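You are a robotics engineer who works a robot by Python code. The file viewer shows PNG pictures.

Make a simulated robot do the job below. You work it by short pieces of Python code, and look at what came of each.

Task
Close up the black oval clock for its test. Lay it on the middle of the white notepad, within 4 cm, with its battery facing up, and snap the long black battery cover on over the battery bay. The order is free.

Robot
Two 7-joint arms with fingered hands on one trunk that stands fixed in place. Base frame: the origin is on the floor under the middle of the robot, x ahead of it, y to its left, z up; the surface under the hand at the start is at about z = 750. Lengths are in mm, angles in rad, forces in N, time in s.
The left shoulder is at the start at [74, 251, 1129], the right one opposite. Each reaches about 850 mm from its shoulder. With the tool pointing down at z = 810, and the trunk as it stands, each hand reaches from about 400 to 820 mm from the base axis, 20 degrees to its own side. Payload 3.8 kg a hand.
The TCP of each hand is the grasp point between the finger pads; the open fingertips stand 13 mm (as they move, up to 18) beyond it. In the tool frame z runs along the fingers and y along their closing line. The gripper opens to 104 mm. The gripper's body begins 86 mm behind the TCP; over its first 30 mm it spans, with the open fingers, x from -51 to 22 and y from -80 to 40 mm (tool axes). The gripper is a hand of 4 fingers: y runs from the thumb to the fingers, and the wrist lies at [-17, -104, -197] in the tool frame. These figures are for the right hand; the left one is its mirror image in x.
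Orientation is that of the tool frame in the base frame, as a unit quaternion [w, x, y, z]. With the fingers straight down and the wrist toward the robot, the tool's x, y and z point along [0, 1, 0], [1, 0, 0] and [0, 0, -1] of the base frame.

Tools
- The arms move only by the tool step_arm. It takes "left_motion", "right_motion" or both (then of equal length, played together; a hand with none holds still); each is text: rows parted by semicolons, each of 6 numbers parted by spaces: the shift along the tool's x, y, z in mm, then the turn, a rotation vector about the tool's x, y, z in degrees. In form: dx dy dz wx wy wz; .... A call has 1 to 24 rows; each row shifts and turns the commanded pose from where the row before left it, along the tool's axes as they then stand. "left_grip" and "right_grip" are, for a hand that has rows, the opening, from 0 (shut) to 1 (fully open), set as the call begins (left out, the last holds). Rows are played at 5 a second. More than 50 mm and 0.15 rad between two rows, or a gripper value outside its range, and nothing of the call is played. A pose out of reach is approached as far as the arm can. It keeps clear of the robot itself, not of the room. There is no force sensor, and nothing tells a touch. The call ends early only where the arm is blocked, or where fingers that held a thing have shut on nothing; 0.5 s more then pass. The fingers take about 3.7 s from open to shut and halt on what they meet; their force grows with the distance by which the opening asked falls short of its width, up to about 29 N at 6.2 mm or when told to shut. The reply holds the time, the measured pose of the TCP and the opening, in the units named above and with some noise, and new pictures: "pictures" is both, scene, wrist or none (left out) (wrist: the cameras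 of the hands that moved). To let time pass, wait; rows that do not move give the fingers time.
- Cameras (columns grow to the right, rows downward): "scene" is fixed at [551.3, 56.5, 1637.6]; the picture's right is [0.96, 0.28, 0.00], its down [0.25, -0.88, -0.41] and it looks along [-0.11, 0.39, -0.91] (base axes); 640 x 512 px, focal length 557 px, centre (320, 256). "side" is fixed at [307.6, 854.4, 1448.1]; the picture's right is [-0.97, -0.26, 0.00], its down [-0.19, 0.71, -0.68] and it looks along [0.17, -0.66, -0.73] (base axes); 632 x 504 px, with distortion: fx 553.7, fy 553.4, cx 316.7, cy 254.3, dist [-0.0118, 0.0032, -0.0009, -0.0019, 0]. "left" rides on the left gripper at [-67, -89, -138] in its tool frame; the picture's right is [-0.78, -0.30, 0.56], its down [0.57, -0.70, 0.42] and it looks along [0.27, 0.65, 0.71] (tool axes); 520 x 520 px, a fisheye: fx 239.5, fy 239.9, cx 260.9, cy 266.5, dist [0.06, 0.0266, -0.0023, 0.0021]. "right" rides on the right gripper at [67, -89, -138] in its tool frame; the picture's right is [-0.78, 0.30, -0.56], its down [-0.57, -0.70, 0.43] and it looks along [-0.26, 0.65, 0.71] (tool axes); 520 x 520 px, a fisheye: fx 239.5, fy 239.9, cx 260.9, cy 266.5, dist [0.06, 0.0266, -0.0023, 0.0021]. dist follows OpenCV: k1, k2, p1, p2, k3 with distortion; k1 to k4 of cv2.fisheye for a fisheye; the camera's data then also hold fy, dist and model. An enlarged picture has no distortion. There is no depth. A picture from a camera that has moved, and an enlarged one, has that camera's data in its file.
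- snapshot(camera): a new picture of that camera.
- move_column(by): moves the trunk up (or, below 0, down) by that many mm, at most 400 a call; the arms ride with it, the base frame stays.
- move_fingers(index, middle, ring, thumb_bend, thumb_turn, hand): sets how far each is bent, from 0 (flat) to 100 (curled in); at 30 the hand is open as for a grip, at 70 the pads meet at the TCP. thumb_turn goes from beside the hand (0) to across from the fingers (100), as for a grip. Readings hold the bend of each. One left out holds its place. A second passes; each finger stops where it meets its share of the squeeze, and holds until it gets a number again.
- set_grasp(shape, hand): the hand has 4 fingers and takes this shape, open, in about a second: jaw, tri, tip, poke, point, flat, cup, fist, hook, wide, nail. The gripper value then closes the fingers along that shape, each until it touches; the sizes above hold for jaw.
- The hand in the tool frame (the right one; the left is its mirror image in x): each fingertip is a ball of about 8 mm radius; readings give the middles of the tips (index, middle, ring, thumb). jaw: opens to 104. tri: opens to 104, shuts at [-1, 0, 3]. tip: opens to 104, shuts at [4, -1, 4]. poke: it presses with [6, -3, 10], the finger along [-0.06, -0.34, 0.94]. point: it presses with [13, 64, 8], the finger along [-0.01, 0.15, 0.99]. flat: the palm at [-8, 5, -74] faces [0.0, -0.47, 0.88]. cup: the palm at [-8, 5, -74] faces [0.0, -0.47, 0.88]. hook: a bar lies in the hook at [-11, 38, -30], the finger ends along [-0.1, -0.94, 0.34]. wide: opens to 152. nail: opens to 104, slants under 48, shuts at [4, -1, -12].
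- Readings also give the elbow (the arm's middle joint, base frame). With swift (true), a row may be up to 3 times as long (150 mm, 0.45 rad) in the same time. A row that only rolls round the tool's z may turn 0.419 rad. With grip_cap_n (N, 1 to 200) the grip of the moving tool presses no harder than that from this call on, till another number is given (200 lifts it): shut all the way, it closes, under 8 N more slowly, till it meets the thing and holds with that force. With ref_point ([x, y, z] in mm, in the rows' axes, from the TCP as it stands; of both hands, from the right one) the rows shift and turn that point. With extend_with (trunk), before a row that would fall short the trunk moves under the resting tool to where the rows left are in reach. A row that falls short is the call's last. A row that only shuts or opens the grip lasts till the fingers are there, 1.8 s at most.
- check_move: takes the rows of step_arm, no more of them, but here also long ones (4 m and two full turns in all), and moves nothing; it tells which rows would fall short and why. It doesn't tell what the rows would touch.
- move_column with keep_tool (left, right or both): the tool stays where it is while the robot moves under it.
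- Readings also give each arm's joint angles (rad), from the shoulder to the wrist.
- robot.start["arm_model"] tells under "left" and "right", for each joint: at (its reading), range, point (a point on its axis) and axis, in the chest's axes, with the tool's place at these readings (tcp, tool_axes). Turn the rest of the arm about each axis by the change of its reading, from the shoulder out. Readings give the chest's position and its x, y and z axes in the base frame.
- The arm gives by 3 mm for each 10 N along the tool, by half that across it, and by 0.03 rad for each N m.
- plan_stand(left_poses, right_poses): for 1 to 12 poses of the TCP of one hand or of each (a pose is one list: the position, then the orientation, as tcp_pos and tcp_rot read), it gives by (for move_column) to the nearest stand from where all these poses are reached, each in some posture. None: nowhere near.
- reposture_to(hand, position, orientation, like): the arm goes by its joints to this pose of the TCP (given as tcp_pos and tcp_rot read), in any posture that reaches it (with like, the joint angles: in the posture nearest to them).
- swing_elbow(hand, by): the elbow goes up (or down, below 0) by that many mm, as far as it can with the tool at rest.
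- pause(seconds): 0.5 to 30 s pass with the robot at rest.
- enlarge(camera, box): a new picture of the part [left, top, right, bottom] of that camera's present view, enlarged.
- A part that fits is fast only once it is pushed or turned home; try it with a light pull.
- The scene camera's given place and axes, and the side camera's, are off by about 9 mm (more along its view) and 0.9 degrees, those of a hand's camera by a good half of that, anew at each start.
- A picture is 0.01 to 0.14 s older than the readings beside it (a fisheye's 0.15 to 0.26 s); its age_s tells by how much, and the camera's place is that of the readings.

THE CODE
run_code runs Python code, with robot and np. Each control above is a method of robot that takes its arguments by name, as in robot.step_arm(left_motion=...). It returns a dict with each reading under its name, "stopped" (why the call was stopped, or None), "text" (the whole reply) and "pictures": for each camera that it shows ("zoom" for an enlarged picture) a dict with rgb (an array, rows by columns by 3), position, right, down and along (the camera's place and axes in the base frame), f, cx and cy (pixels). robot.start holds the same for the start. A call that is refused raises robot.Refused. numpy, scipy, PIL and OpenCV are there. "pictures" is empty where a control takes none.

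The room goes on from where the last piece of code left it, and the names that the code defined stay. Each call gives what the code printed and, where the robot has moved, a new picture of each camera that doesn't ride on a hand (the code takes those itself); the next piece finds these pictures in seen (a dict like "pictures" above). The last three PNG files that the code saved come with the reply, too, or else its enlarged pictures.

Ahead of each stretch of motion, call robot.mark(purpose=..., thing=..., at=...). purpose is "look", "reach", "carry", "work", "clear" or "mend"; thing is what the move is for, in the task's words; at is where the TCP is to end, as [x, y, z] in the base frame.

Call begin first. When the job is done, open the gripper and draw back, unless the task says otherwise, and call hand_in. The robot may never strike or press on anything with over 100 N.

Request:
begin()

```text
The code runs in /workdir/runs/start0.
time_s: 0.0
left_tcp_pos: [366.2, 478.8, 1016.8]
left_tcp_rot: [0.001, 0.708, 0.706, -0.001]
left_finger_gap: 103.8
left_shape: jaw
left_bend: [30.0, 30.0, 30.0, 30.0, 98.0]
left_fingertips: [[-11.8, 59.3, 3.0], [10.7, 59.9, 3.9], [34.8, 60.1, 0.4], [-0.4, -59.8, 0.9]]
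left_joint angles: [-0.159, 1.098, 1.0, 2.267, 1.361, -1.737, 0.284]
left_elbow: [51.3, 549.2, 1006.1]
right_tcp_pos: [597.4, 23.2, 974.1]
right_tcp_rot: [0.0, 0.707, 0.707, -0.002]
right_finger_gap: 103.9
right_shape: jaw
right_bend: [30.0, 30.0, 30.0, 30.0, 98.0]
right_fingertips: [[12.1, 59.0, 2.8], [-11.4, 60.2, 4.1], [-34.9, 59.1, 0.0], [0.1, -59.9, 1.3]]
right_joint angles: [1.546, 0.131, -1.215, 1.529, 0.747, -1.689, 1.194]
right_elbow: [392.6, -266.5, 1083.4]
trunk travel left (down, up): [-282.0, 474.0]
chest position: [56.8, 1.8, 1131.5]
chest axes: [[0.9891, -0.0004, -0.1472], [0.0002, 1.0, -0.0016], [0.1472, 0.0015, 0.9891]]
at 0 s; pictures: scene, side
```

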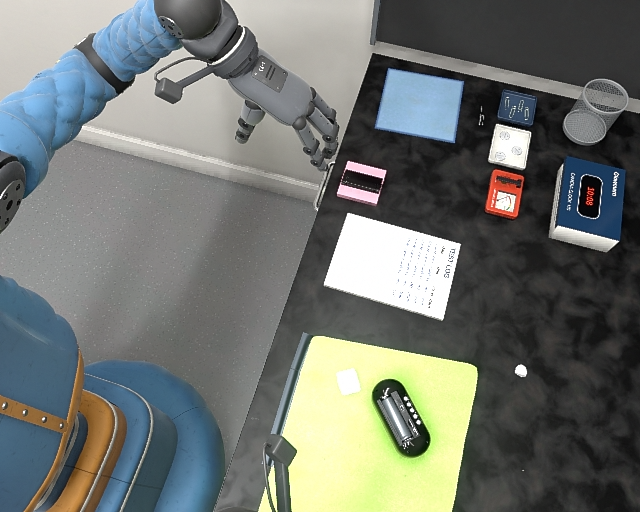

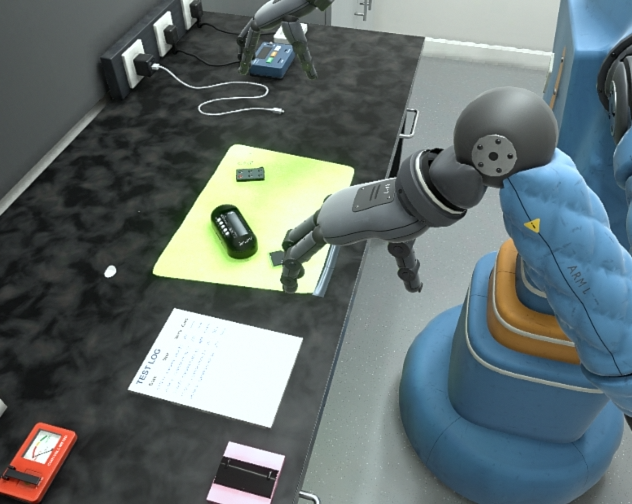

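```python
from PIL import Image
import cv2
print(robot.start.keys())
for k,v in robot.start['pictures'].items():
    print(k,{kk:vv for kk,vv in v.items() if kk!='rgb'})
print(robot.start['arm_model'])
Z={}
def zoom(cam,box,name):
    r=robot.enlarge(camera=cam,box=box)
    p=r['pictures']['zoom']
    Z[name]=p
    Image.fromarray(p['rgb']).save(name+'.png')
    print(name,p['rgb'].shape,{kk:vv for kk,vv in p.items() if kk!='rgb'})
    return p
zoom('scene',[350,365,455,470],'sc_clock')
zoom('scene',[322,143,402,223],'sc_cover')
zoom('side',[185,180,285,280],'sd_clock')
```

```text
dict_keys(['stopped', 'text', 'time_s', 'left_tcp_pos', 'left_tcp_rot', 'left_finger_gap', 'left_shape', 'left_bend', 'left_fingertips', 'left_joint angles', 'left_elbow', 'right_tcp_pos', 'right_tcp_rot', 'right_finger_gap', 'right_shape', 'right_bend', 'right_fingertips', 'right_joint angles', 'right_elbow', 'trunk travel left (down, up)', 'chest position', 'chest axes', 'pictures', 'arm_model'])
scene {'position': array([ 551.3,   56.5, 1637.6]), 'right': array([0.9603, 0.2789, 0.    ]), 'down': array([ 0.2543, -0.8756, -0.4107]), 'along': array([-0.1145,  0.3944, -0.9118]), 'f': 556.8, 'cx': 320.0, 'cy': 256.0, 'age_s': 0.067}
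right {'position': array([ 508.4,   90.1, 1111.8]), 'right': array([ 0.2953, -0.7749,  0.5589]), 'down': array([-0.7014, -0.573 , -0.4239]), 'along': array([ 0.6488, -0.2669, -0.7126]), 'f': 239.5, 'cx': 260.9, 'cy': 266.5, 'fy': 239.9, 'dist': array([ 0.06  ,  0.0266, -0.0023,  0.0021]), 'model': 'fisheye', 'age_s': 0.184}
left {'position': array([ 276.2,  412.8, 1154.9]), 'right': array([-0.2969, -0.7768, -0.5553]), 'down': array([-0.7012,  0.5722, -0.4253]), 'along': array([ 0.6481,  0.2632, -0.7146]), 'f': 239.5, 'cx': 260.9, 'cy': 266.5, 'fy': 239.9, 'dist': array([ 0.06  ,  0.0266, -0.0023,  0.0021]), 'model': 'fisheye', 'age_s': 0.205}
side {'position': array([ 307.6,  854.4, 1448.1]), 'right': array([-0.9669, -0.255 ,  0.    ]), 'down': array([-0.1866,  0.7074, -0.6817]), 'along': array([ 0.1738, -0.6592, -0.7316]), 'f': 553.7, 'cx': 316.7, 'cy': 254.3, 'fy': 553.4, 'dist': array([-0.0118,  0.0032, -0.0009, -0.0019,  0.    ]), 'model': 'radial', 'age_s': 0.058}
{'left': {'at': [-0.15917, 1.09816, 1.00042, 2.26718, 1.36101, -1.73713, 0.28414], 'range': [[-1.15192, 2.96706], [-0.40143, 2.56563], [-2.56563, 2.56563], [0.03491, 2.51327], [-2.86234, 2.86234], [-2.00713, 2.00713], [-3.00197, 3.00197]], 'point': [[16.1, 179.9, 0.8], [16.1, 248.9, 0.9], [9.2, 335.1, -42.5], [12.5, 547.5, -124.2], [75.0, 548.4, -46.5], [185.0, 492.1, 113.7], [224.3, 492.2, 75.2]], 'axis': [[0.0002, -1.0, -0.0015], [0.9879, 0.0005, -0.1553], [0.0709, -0.8911, 0.4483], [0.7569, -0.2447, -0.6061], [-0.5439, 0.2784, -0.7916], [-0.1968, -0.9594, -0.2022], [-0.7144, -0.0009, 0.6997]], 'slides': [False, False, False, False, False, False, False], 'tcp': [317.7, 475.6, -65.1], 'tool_axes': [[0.0007, 1.0, 0.002], [0.9888, -0.001, 0.1495], [0.1495, 0.0019, -0.9888]]}, 'right': {'at': [1.54566, 0.13125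, -1.2151, 1.52838, 0.74683, -1.68878, 1.19311], 'range': [[-1.15192, 2.96706], [-0.40143, 2.56563], [-2.56563, 2.56563], [0.03491, 2.51327], [-2.86234, 2.86234], [-2.00713, 2.00713], [-3.00197, 3.00197]], 'point': [[16.2, -183.4, 0.2], [16.2, -252.4, 0.1], [112.1, -265.0, -2.0], [339.6, -267.1, 3.3], [385.1, -184.2, 35.2], [419.9, 2.5, 105.1], [459.2, 2.5, 66.6]], 'axis': [[0.0002, -1.0, -0.0015], [-0.0218, 0.0015, -0.9998], [0.9912, -0.1307, -0.0218], [-0.0251, -0.3466, 0.9377], [0.1719, 0.9225, 0.3456], [0.6506, -0.3698, 0.6633], [0.7144, 0.0015, -0.6998]], 'slides': [False, False, False, False, False, False, False], 'tcp': [552.5, 19.6, -73.6], 'tool_axes': [[-0.0004, 1.0, 0.0018], [0.9888, 0.0001, 0.1494], [0.1494, 0.0019, -0.9888]]}}
sc_clock (512, 640, 3) {'position': array([ 551.3,   56.5, 1637.6]), 'right': array([0.9603, 0.2789, 0.    ]), 'down': array([ 0.2543, -0.8756, -0.4107]), 'along': array([-0.1145,  0.3944, -0.9118]), 'f': 2715.2, 'cx': -82.3, 'cy': -531.5, 'age_s': 0.067}
sc_cover (512, 640, 3) {'position': array([ 551.3,   56.5, 1637.6]), 'right': array([0.9603, 0.2789, 0.    ]), 'down': array([ 0.2543, -0.8756, -0.4107]), 'along': array([-0.1145,  0.3944, -0.9118]), 'f': 3563.7, 'cx': 51.2, 'cy': 723.2, 'age_s': 0.067}
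sd_clock (504, 632, 3) {'position': array([ 307.6,  854.4, 1448.1]), 'right': array([-0.9669, -0.255 ,  0.    ]), 'down': array([-0.1866,  0.7074, -0.6817]), 'along': array([ 0.1738, -0.6592, -0.7316]), 'f': 2791.3, 'cx': 727.3, 'cy': 374.3, 'age_s': 0.058}
at 0 s; pictures: sc_clock.png, sc_cover.png, sd_clock.png
```

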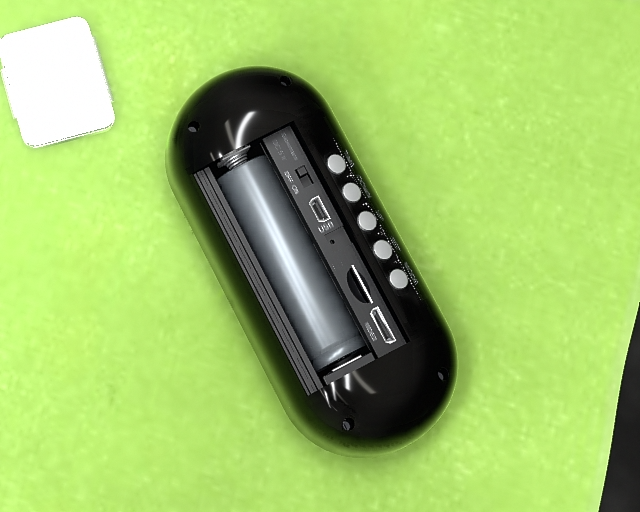

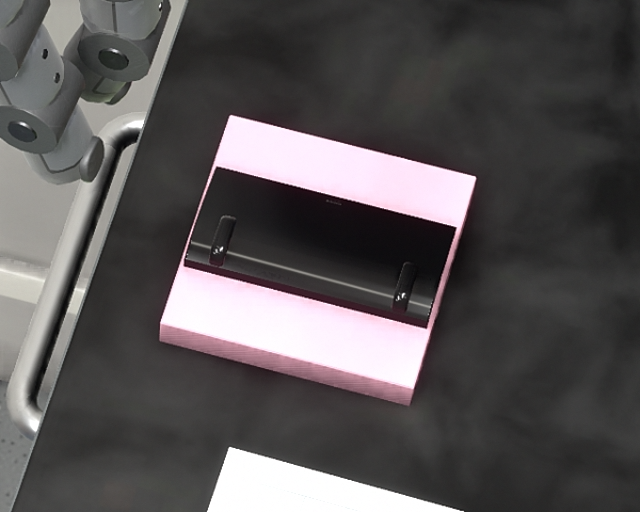

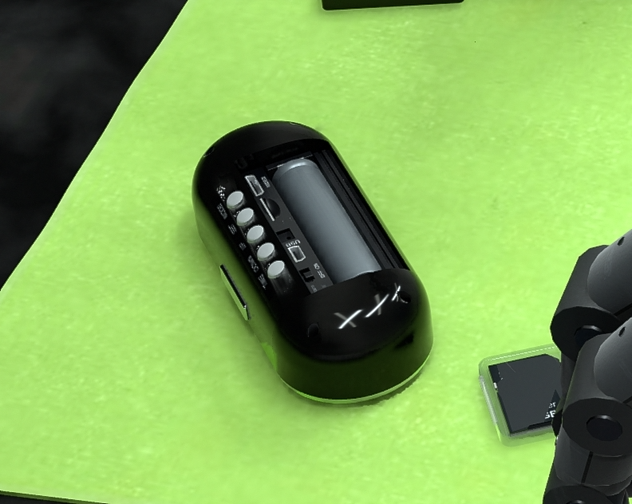

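```python
zoom('side',[200,430,292,504],'sd_cover')
for c in ['left','right']:
    r=robot.snapshot(camera=c)
    Image.fromarray(r['pictures'][c]['rgb']).resize((1040,1040),Image.LANCZOS).save(c+'.png')
```

```text
sd_cover (504, 632, 3) {'position': array([ 307.6,  854.4, 1448.1]), 'right': array([-0.9669, -0.255 ,  0.    ]), 'down': array([-0.1866,  0.7074, -0.6817]), 'along': array([ 0.1738, -0.6592, -0.7316]), 'f': 3743.0, 'cx': 793.5, 'cy': -1190.6, 'age_s': 0.058}
at 0 s; pictures: sd_cover.png, left.png, right.png
```

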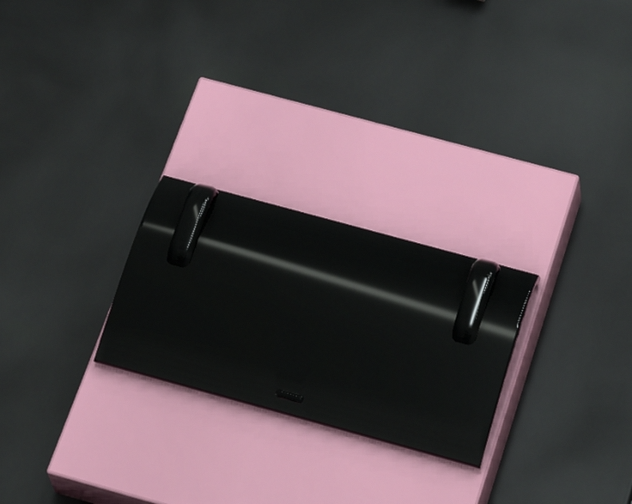

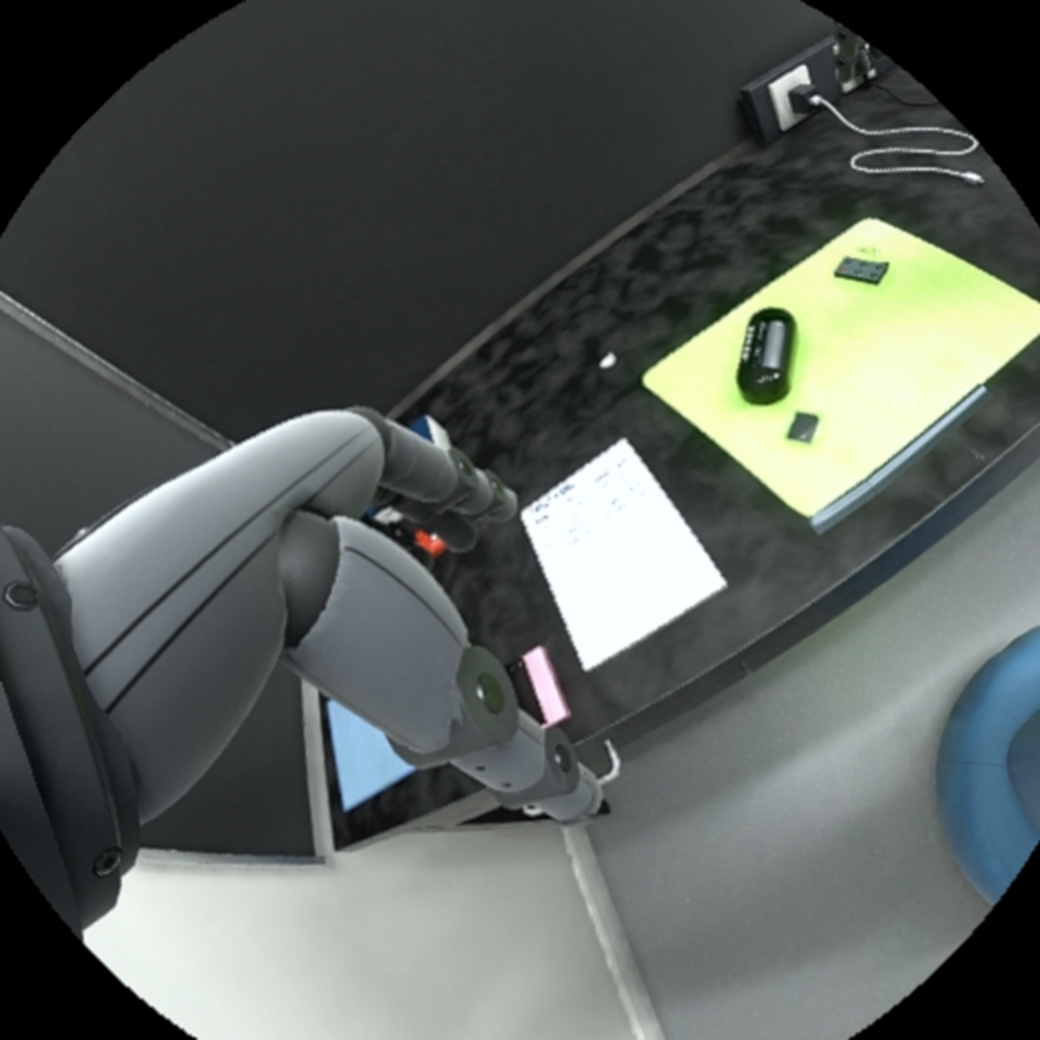

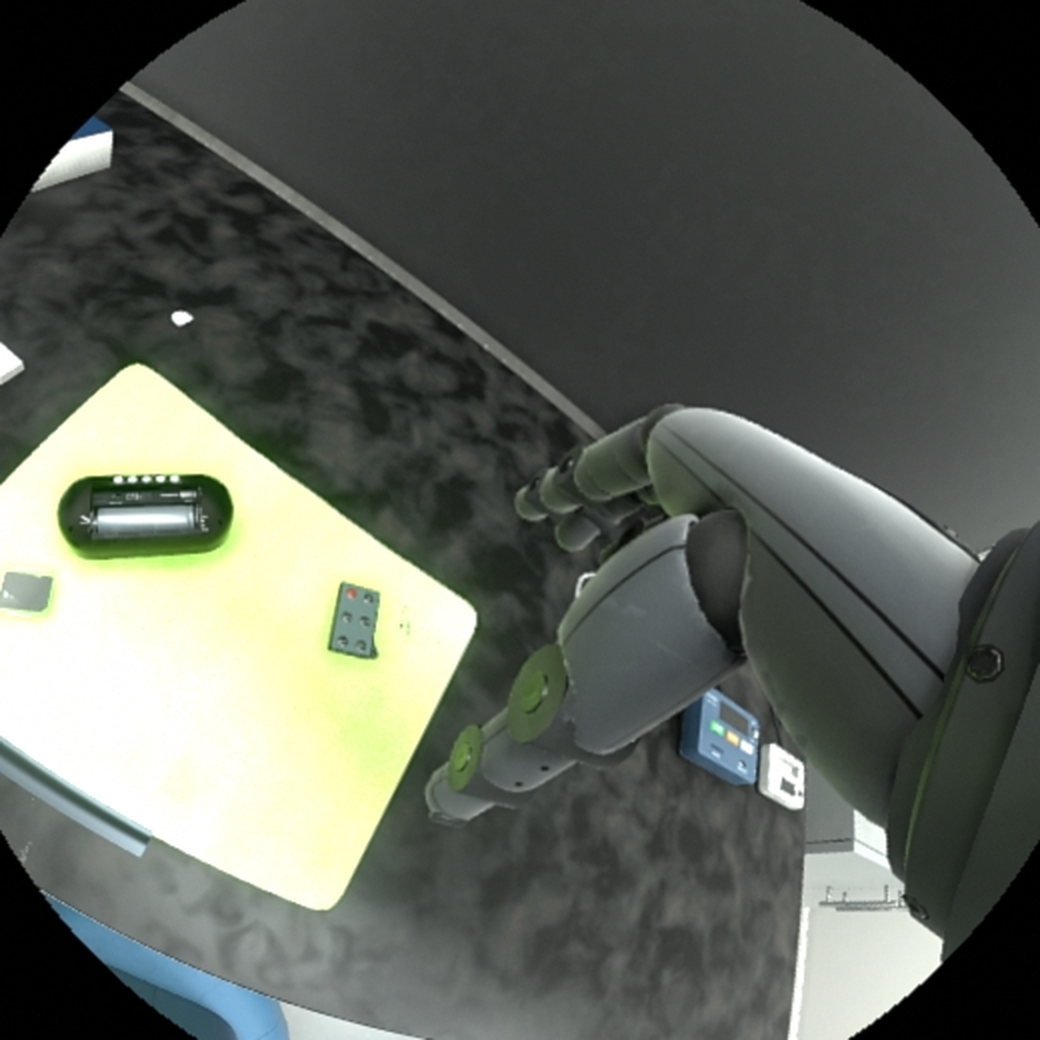

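```python
def show(p,name,gamma=0.55,scale=2,crop=None):
    a=p['rgb'].astype(float)/255
    if crop: a=a[crop[1]:crop[3],crop[0]:crop[2]]
    a=(a**gamma*255).astype(np.uint8)
    im=Image.fromarray(a); im=im.resize((int(im.width*scale),int(im.height*scale)),Image.BICUBIC); im.save(name+'.png')
def zoom(cam,box,name,gamma=0.6,scale=2,pr=True):
    r=robot.enlarge(camera=cam,box=box)
    p=r['pictures']['zoom']; p['cam']=cam
    Z[name]=p
    show(p,name,gamma,scale)
    if pr: print(name,p['rgb'].shape,{kk:vv for kk,vv in p.items() if kk!='rgb'})
    return p
zoom('right',[20,205,125,310],'r_clock0')
zoom('scene',[350,375,456,460],'sc_clock')
zoom('side',[182,190,287,274],'sd_clock')
```

```text
r_clock0 (520, 520, 3) {'position': array([ 508.4,   90.1, 1111.8]), 'right': array([ 0.2953, -0.7749,  0.5589]), 'down': array([-0.7014, -0.573 , -0.4239]), 'along': array([ 0.6488, -0.2669, -0.7126]), 'f': 674.4, 'cx': 938.8, 'cy': 295.8, 'age_s': 0.184, 'cam': 'right'}
sc_clock (512, 640, 3) {'position': array([ 551.3,   56.5, 1637.6]), 'right': array([0.9603, 0.2789, 0.    ]), 'down': array([ 0.2543, -0.8756, -0.4107]), 'along': array([-0.1145,  0.3944, -0.9118]), 'f': 3354.1, 'cx': -180.0, 'cy': -716.8, 'age_s': 0.067, 'cam': 'scene'}
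sd_clock (504, 632, 3) {'position': array([ 307.6,  854.4, 1448.1]), 'right': array([-0.9669, -0.255 ,  0.    ]), 'down': array([-0.1866,  0.7074, -0.6817]), 'along': array([ 0.1738, -0.6592, -0.7316]), 'f': 3321.8, 'cx': 808.7, 'cy': 385.9, 'age_s': 0.058, 'cam': 'side'}
at 0 s; pictures: r_clock0.png, sc_clock.png, sd_clock.png
```

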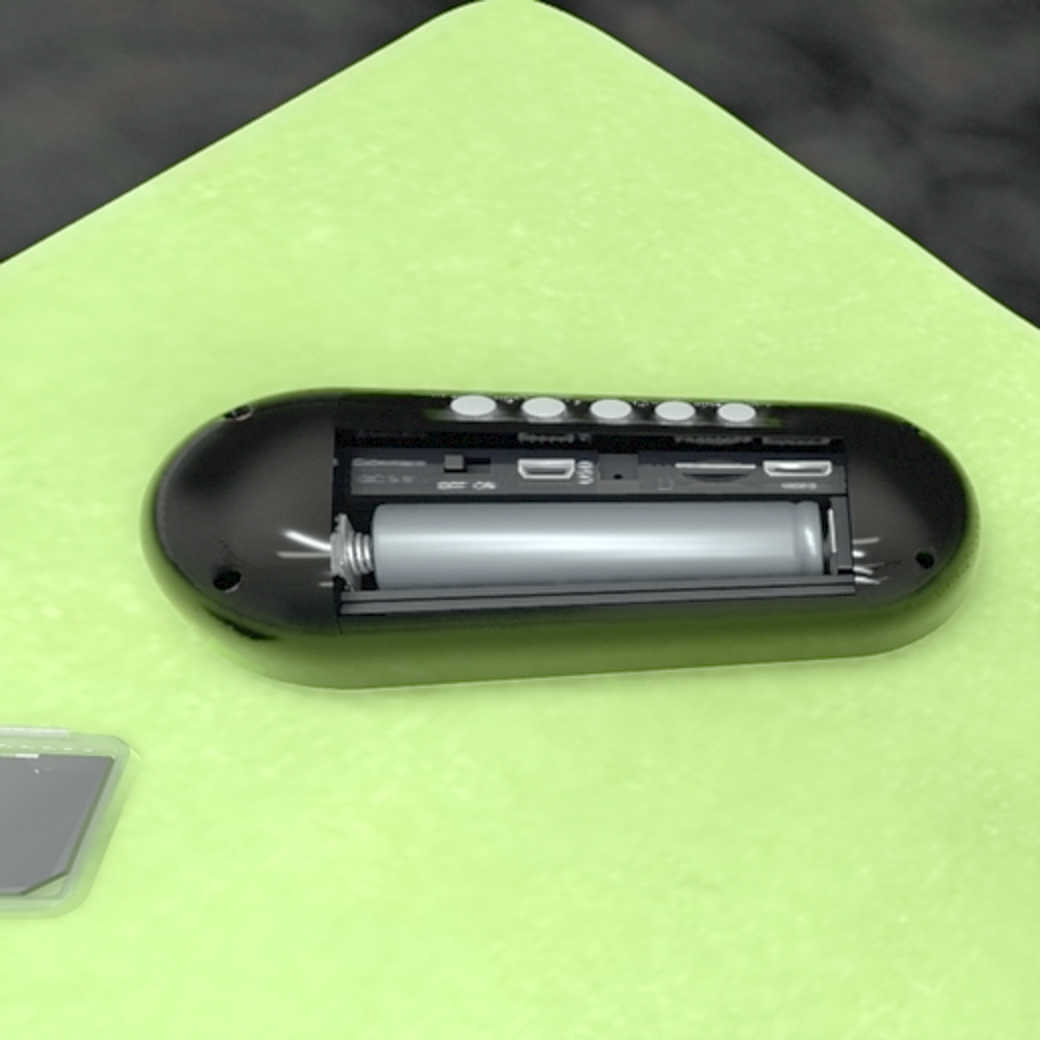

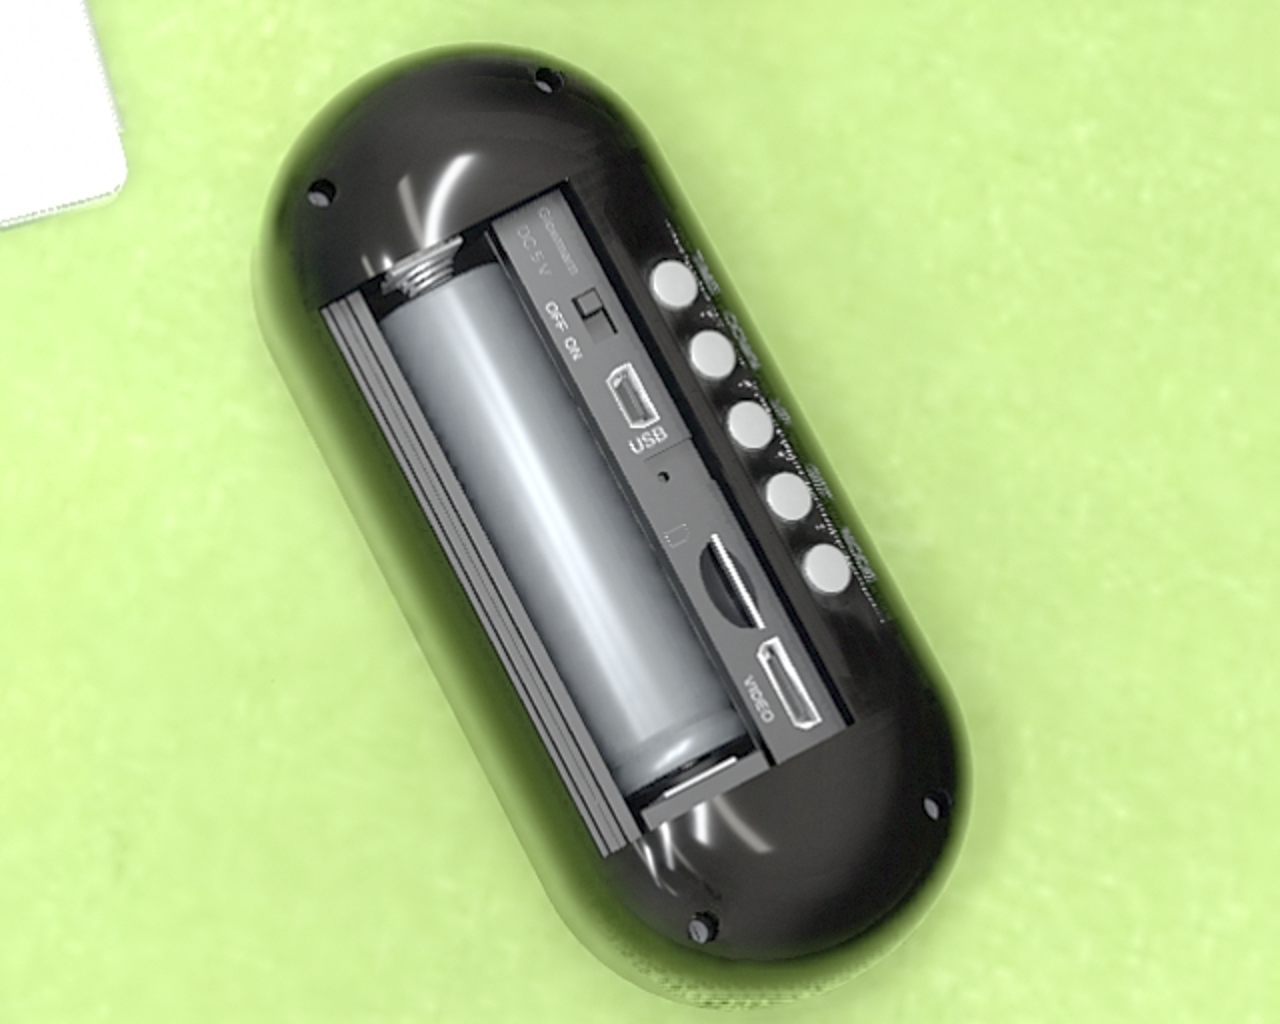

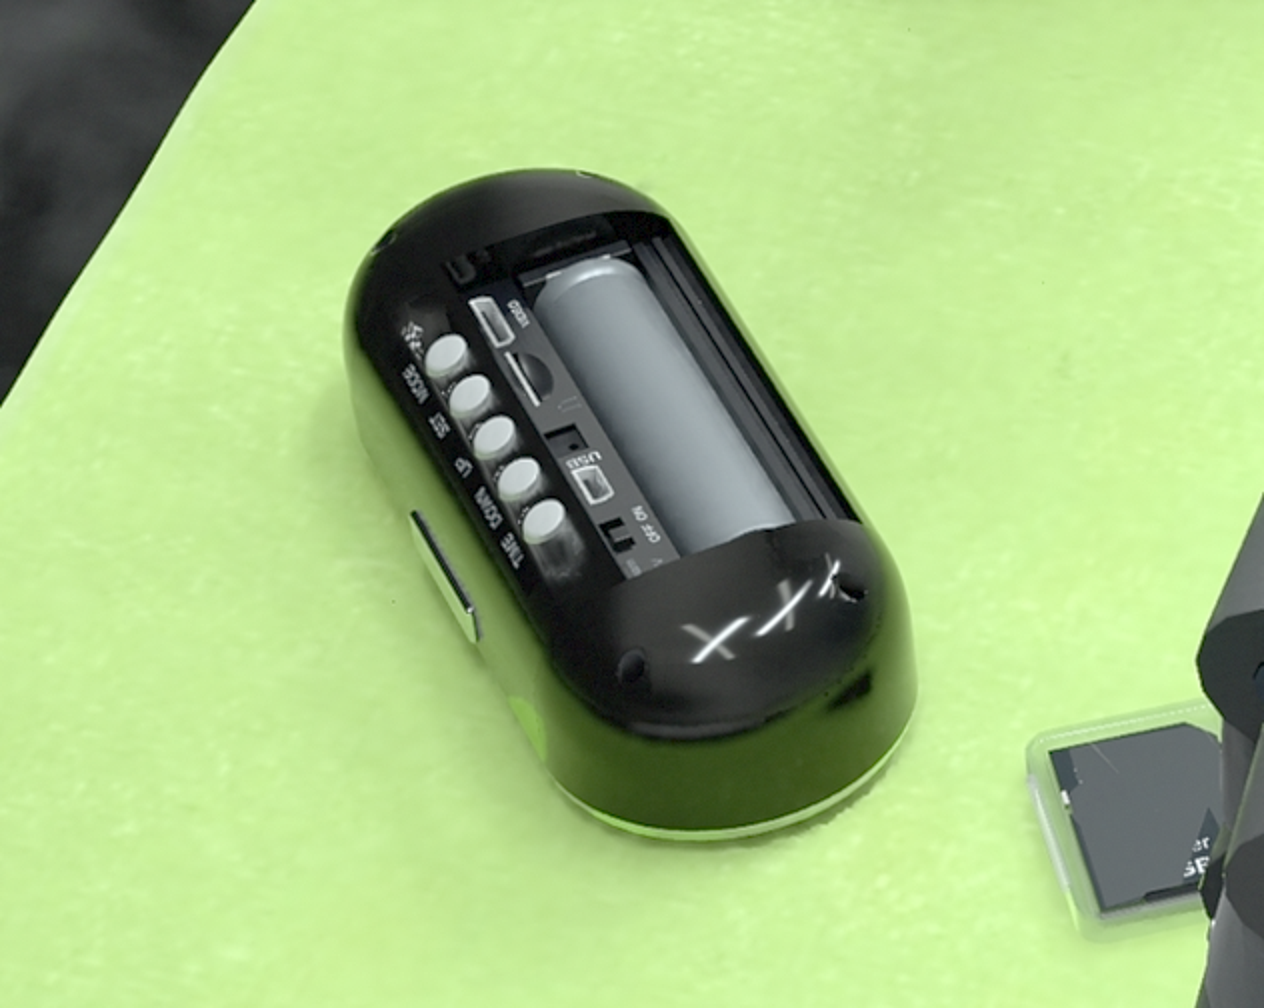

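```python
zoom('scene',[322,151,402,215],'sc_cover',gamma=0.6)
zoom('side',[200,430,292,504],'sd_cover',gamma=0.55)
zoom('left',[235,310,300,375],'l_cover0',gamma=0.6)
```

```text
sc_cover (512, 640, 3) {'position': array([ 551.3,   56.5, 1637.6]), 'right': array([0.9603, 0.2789, 0.    ]), 'down': array([ 0.2543, -0.8756, -0.4107]), 'along': array([-0.1145,  0.3944, -0.9118]), 'f': 4454.6, 'cx': -16.0, 'cy': 840.0, 'age_s': 0.067, 'cam': 'scene'}
sd_cover (504, 632, 3) {'position': array([ 307.6,  854.4, 1448.1]), 'right': array([-0.9669, -0.255 ,  0.    ]), 'down': array([-0.1866,  0.7074, -0.6817]), 'along': array([ 0.1738, -0.6592, -0.7316]), 'f': 3743.0, 'cx': 793.5, 'cy': -1190.6, 'age_s': 0.058, 'cam': 'side'}
l_cover0 (520, 520, 3) {'position': array([ 276.2,  412.8, 1154.9]), 'right': array([-0.2969, -0.7768, -0.5553]), 'down': array([-0.7012,  0.5722, -0.4253]), 'along': array([ 0.6481,  0.2632, -0.7146]), 'f': 1735.5, 'cx': 208.0, 'cy': -317.6, 'age_s': 0.205, 'cam': 'left'}
at 0 s; pictures: sc_cover.png, sd_cover.png, l_cover0.png
```

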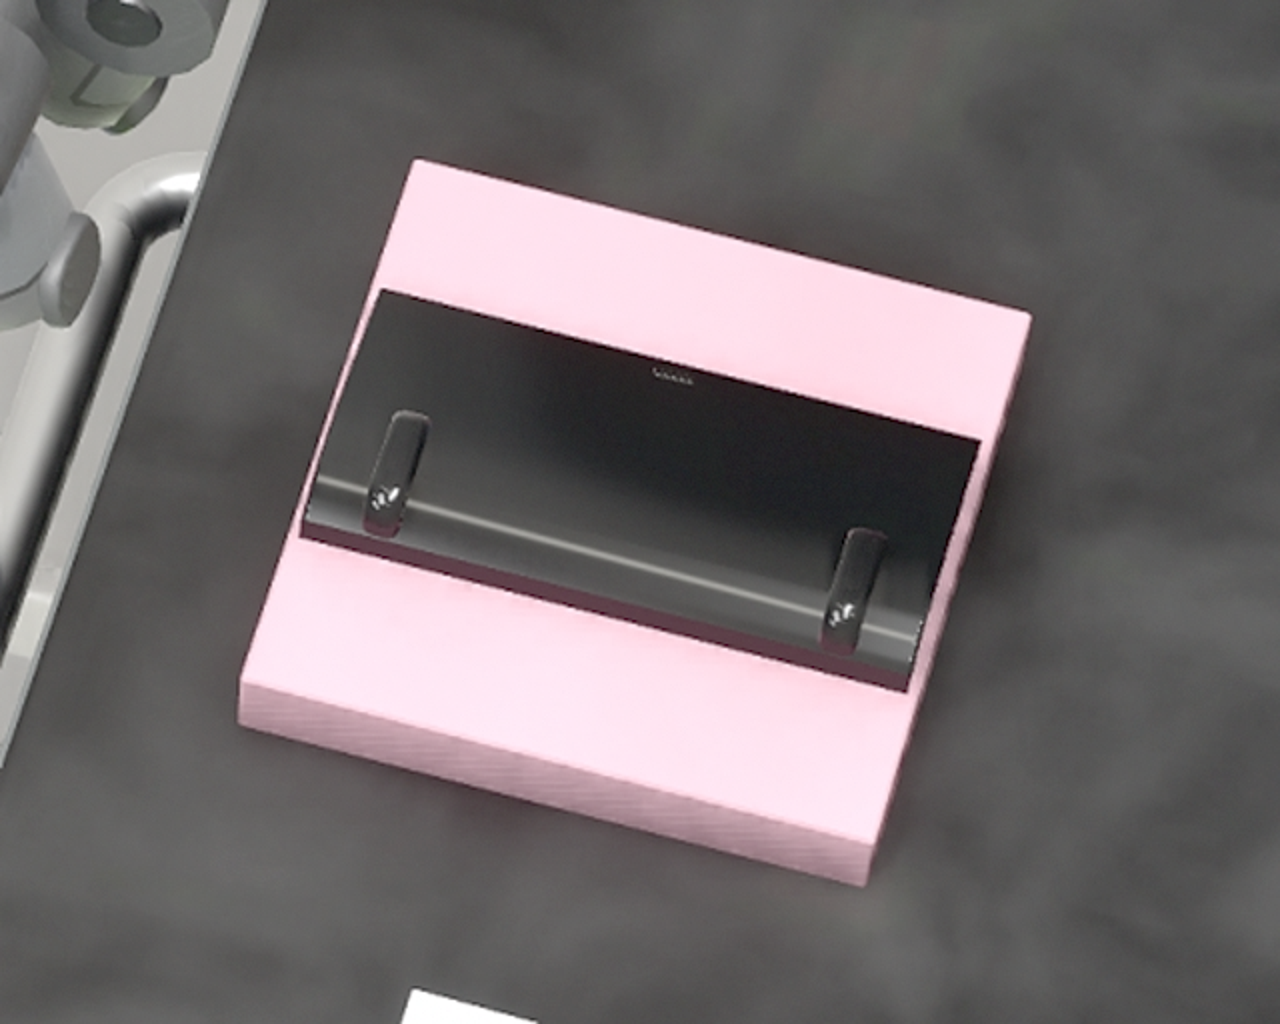

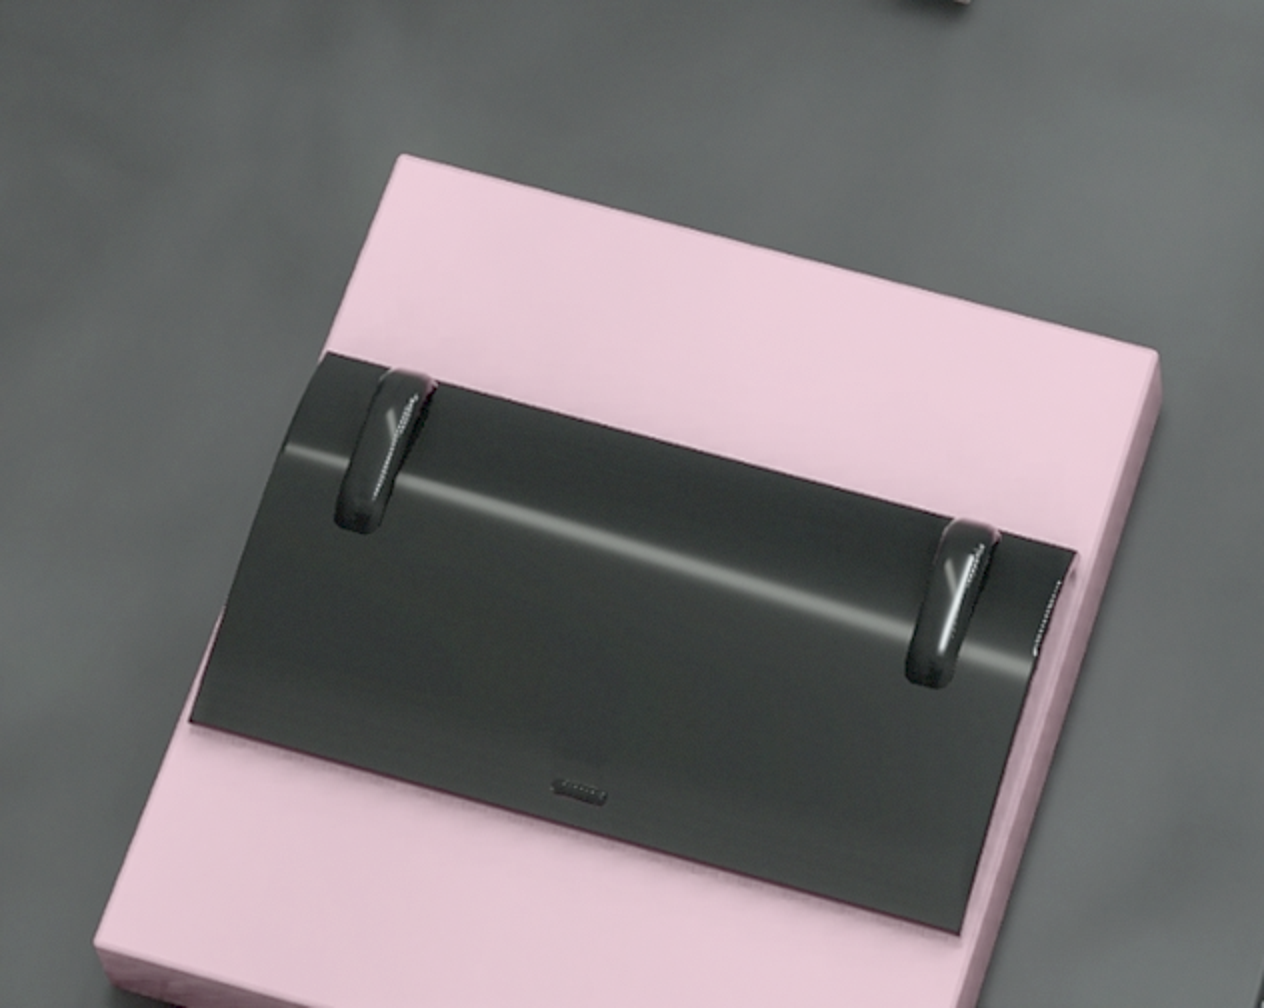

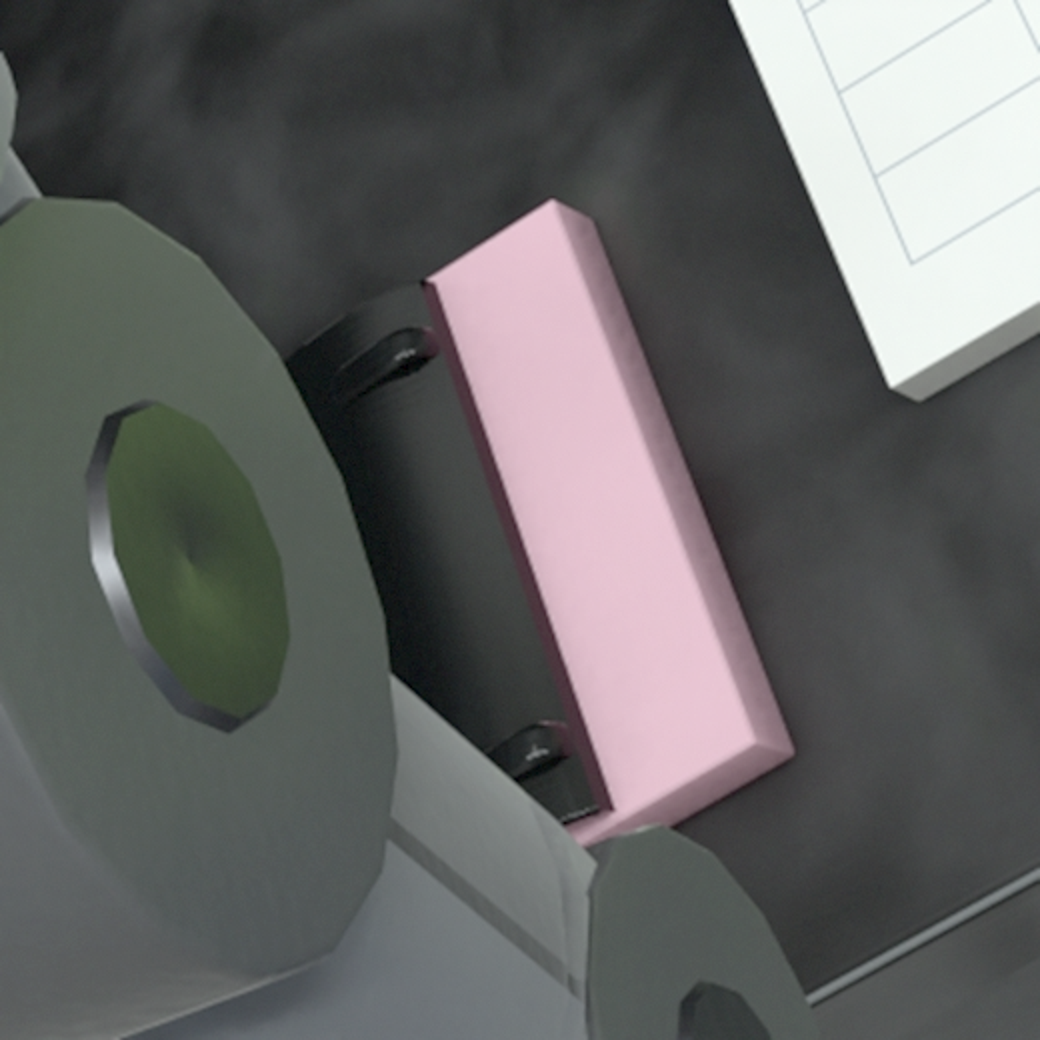

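```python
zoom('scene',[315,202,470,326],'sc_pad',gamma=1)
zoom('side',[120,290,312,443],'sd_pad',gamma=1)
zoom('left',[250,212,378,340],'l_pad0',gamma=1)
```

```text
sc_pad (512, 640, 3) {'position': array([ 551.3,   56.5, 1637.6]), 'right': array([0.9603, 0.2789, 0.    ]), 'down': array([ 0.2543, -0.8756, -0.4107]), 'along': array([-0.1145,  0.3944, -0.9118]), 'f': 2299.2, 'cx': 20.6, 'cy': 223.0, 'age_s': 0.067, 'cam': 'scene'}
sd_pad (504, 632, 3) {'position': array([ 307.6,  854.4, 1448.1]), 'right': array([-0.9669, -0.255 ,  0.    ]), 'down': array([-0.1866,  0.7074, -0.6817]), 'along': array([ 0.1738, -0.6592, -0.7316]), 'f': 1817.9, 'cx': 646.5, 'cy': -117.3, 'age_s': 0.058, 'cam': 'side'}
l_pad0 (520, 520, 3) {'position': array([ 276.2,  412.8, 1154.9]), 'right': array([-0.2969, -0.7768, -0.5553]), 'down': array([-0.7012,  0.5722, -0.4253]), 'along': array([ 0.6481,  0.2632, -0.7146]), 'f': 891.6, 'cx': 41.4, 'cy': 219.8, 'age_s': 0.205, 'cam': 'left'}
at 0 s; pictures: sc_pad.png, sd_pad.png, l_pad0.png
```

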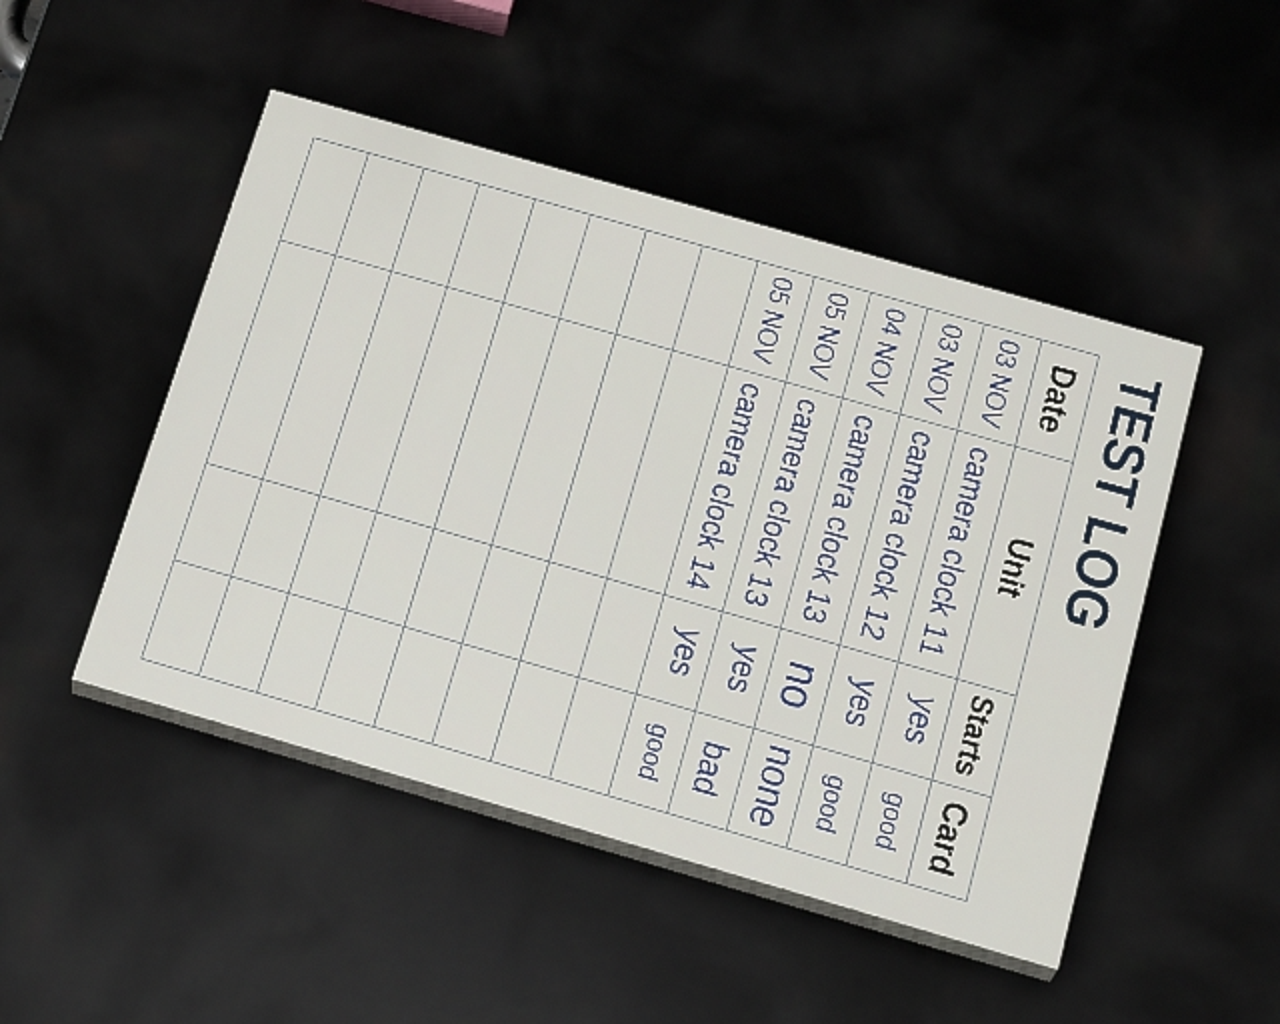

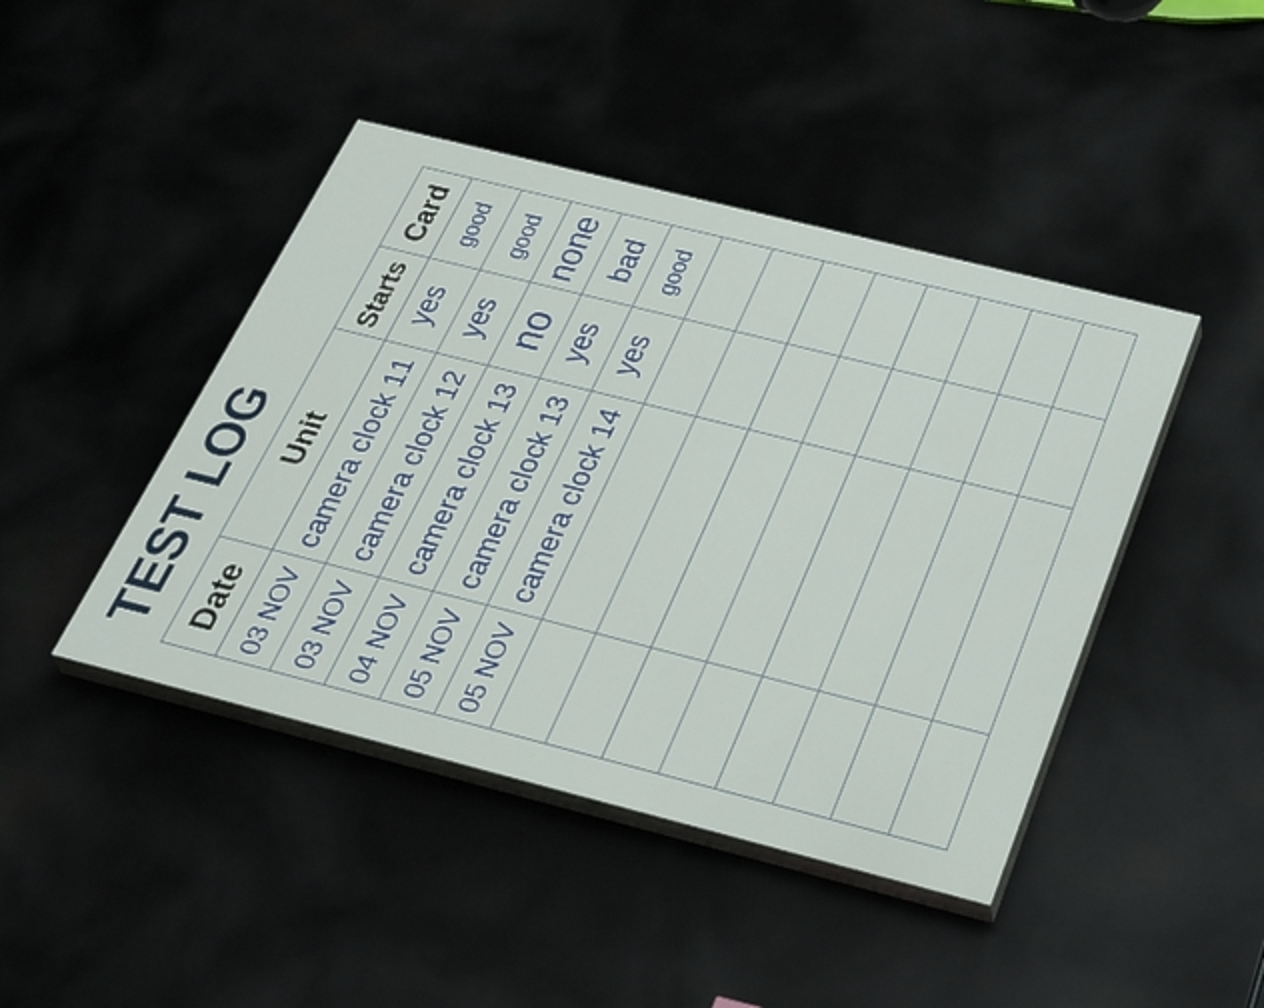

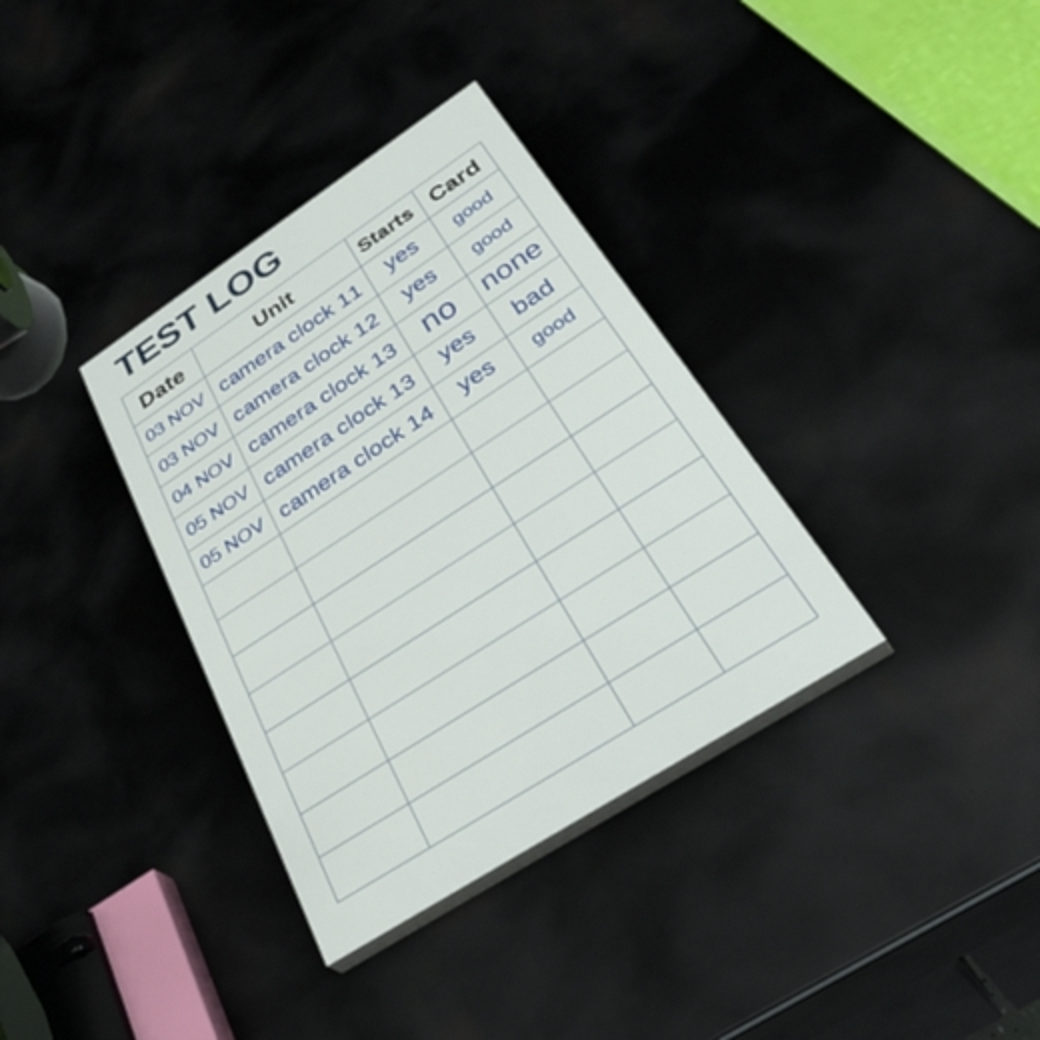

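```python
zoom('left',[345,140,425,220],'l_clock0',gamma=0.6)
zoom('right',[0,140,100,240],'r_pad0',gamma=0.8)
zoom('side',[225,0,335,88],'sd_rhand',gamma=0.7)
```

```text
l_clock0 (520, 520, 3) {'position': array([ 276.2,  412.8, 1154.9]), 'right': array([-0.2969, -0.7768, -0.5553]), 'down': array([-0.7012,  0.5722, -0.4253]), 'along': array([ 0.6481,  0.2632, -0.7146]), 'f': 1072.1, 'cx': -394.0, 'cy': 719.9, 'age_s': 0.205, 'cam': 'left'}
r_pad0 (520, 520, 3) {'position': array([ 508.4,   90.1, 1111.8]), 'right': array([ 0.2953, -0.7749,  0.5589]), 'down': array([-0.7014, -0.573 , -0.4239]), 'along': array([ 0.6488, -0.2669, -0.7126]), 'f': 540.0, 'cx': 933.7, 'cy': 519.8, 'age_s': 0.184, 'cam': 'right'}
sd_rhand (504, 632, 3) {'position': array([ 307.6,  854.4, 1448.1]), 'right': array([-0.9669, -0.255 ,  0.    ]), 'down': array([-0.1866,  0.7074, -0.6817]), 'along': array([ 0.1738, -0.6592, -0.7316]), 'f': 3156.5, 'cx': 523.9, 'cy': 1452.5, 'age_s': 0.058, 'cam': 'side'}
at 0 s; pictures: l_clock0.png, r_pad0.png, sd_rhand.png
```

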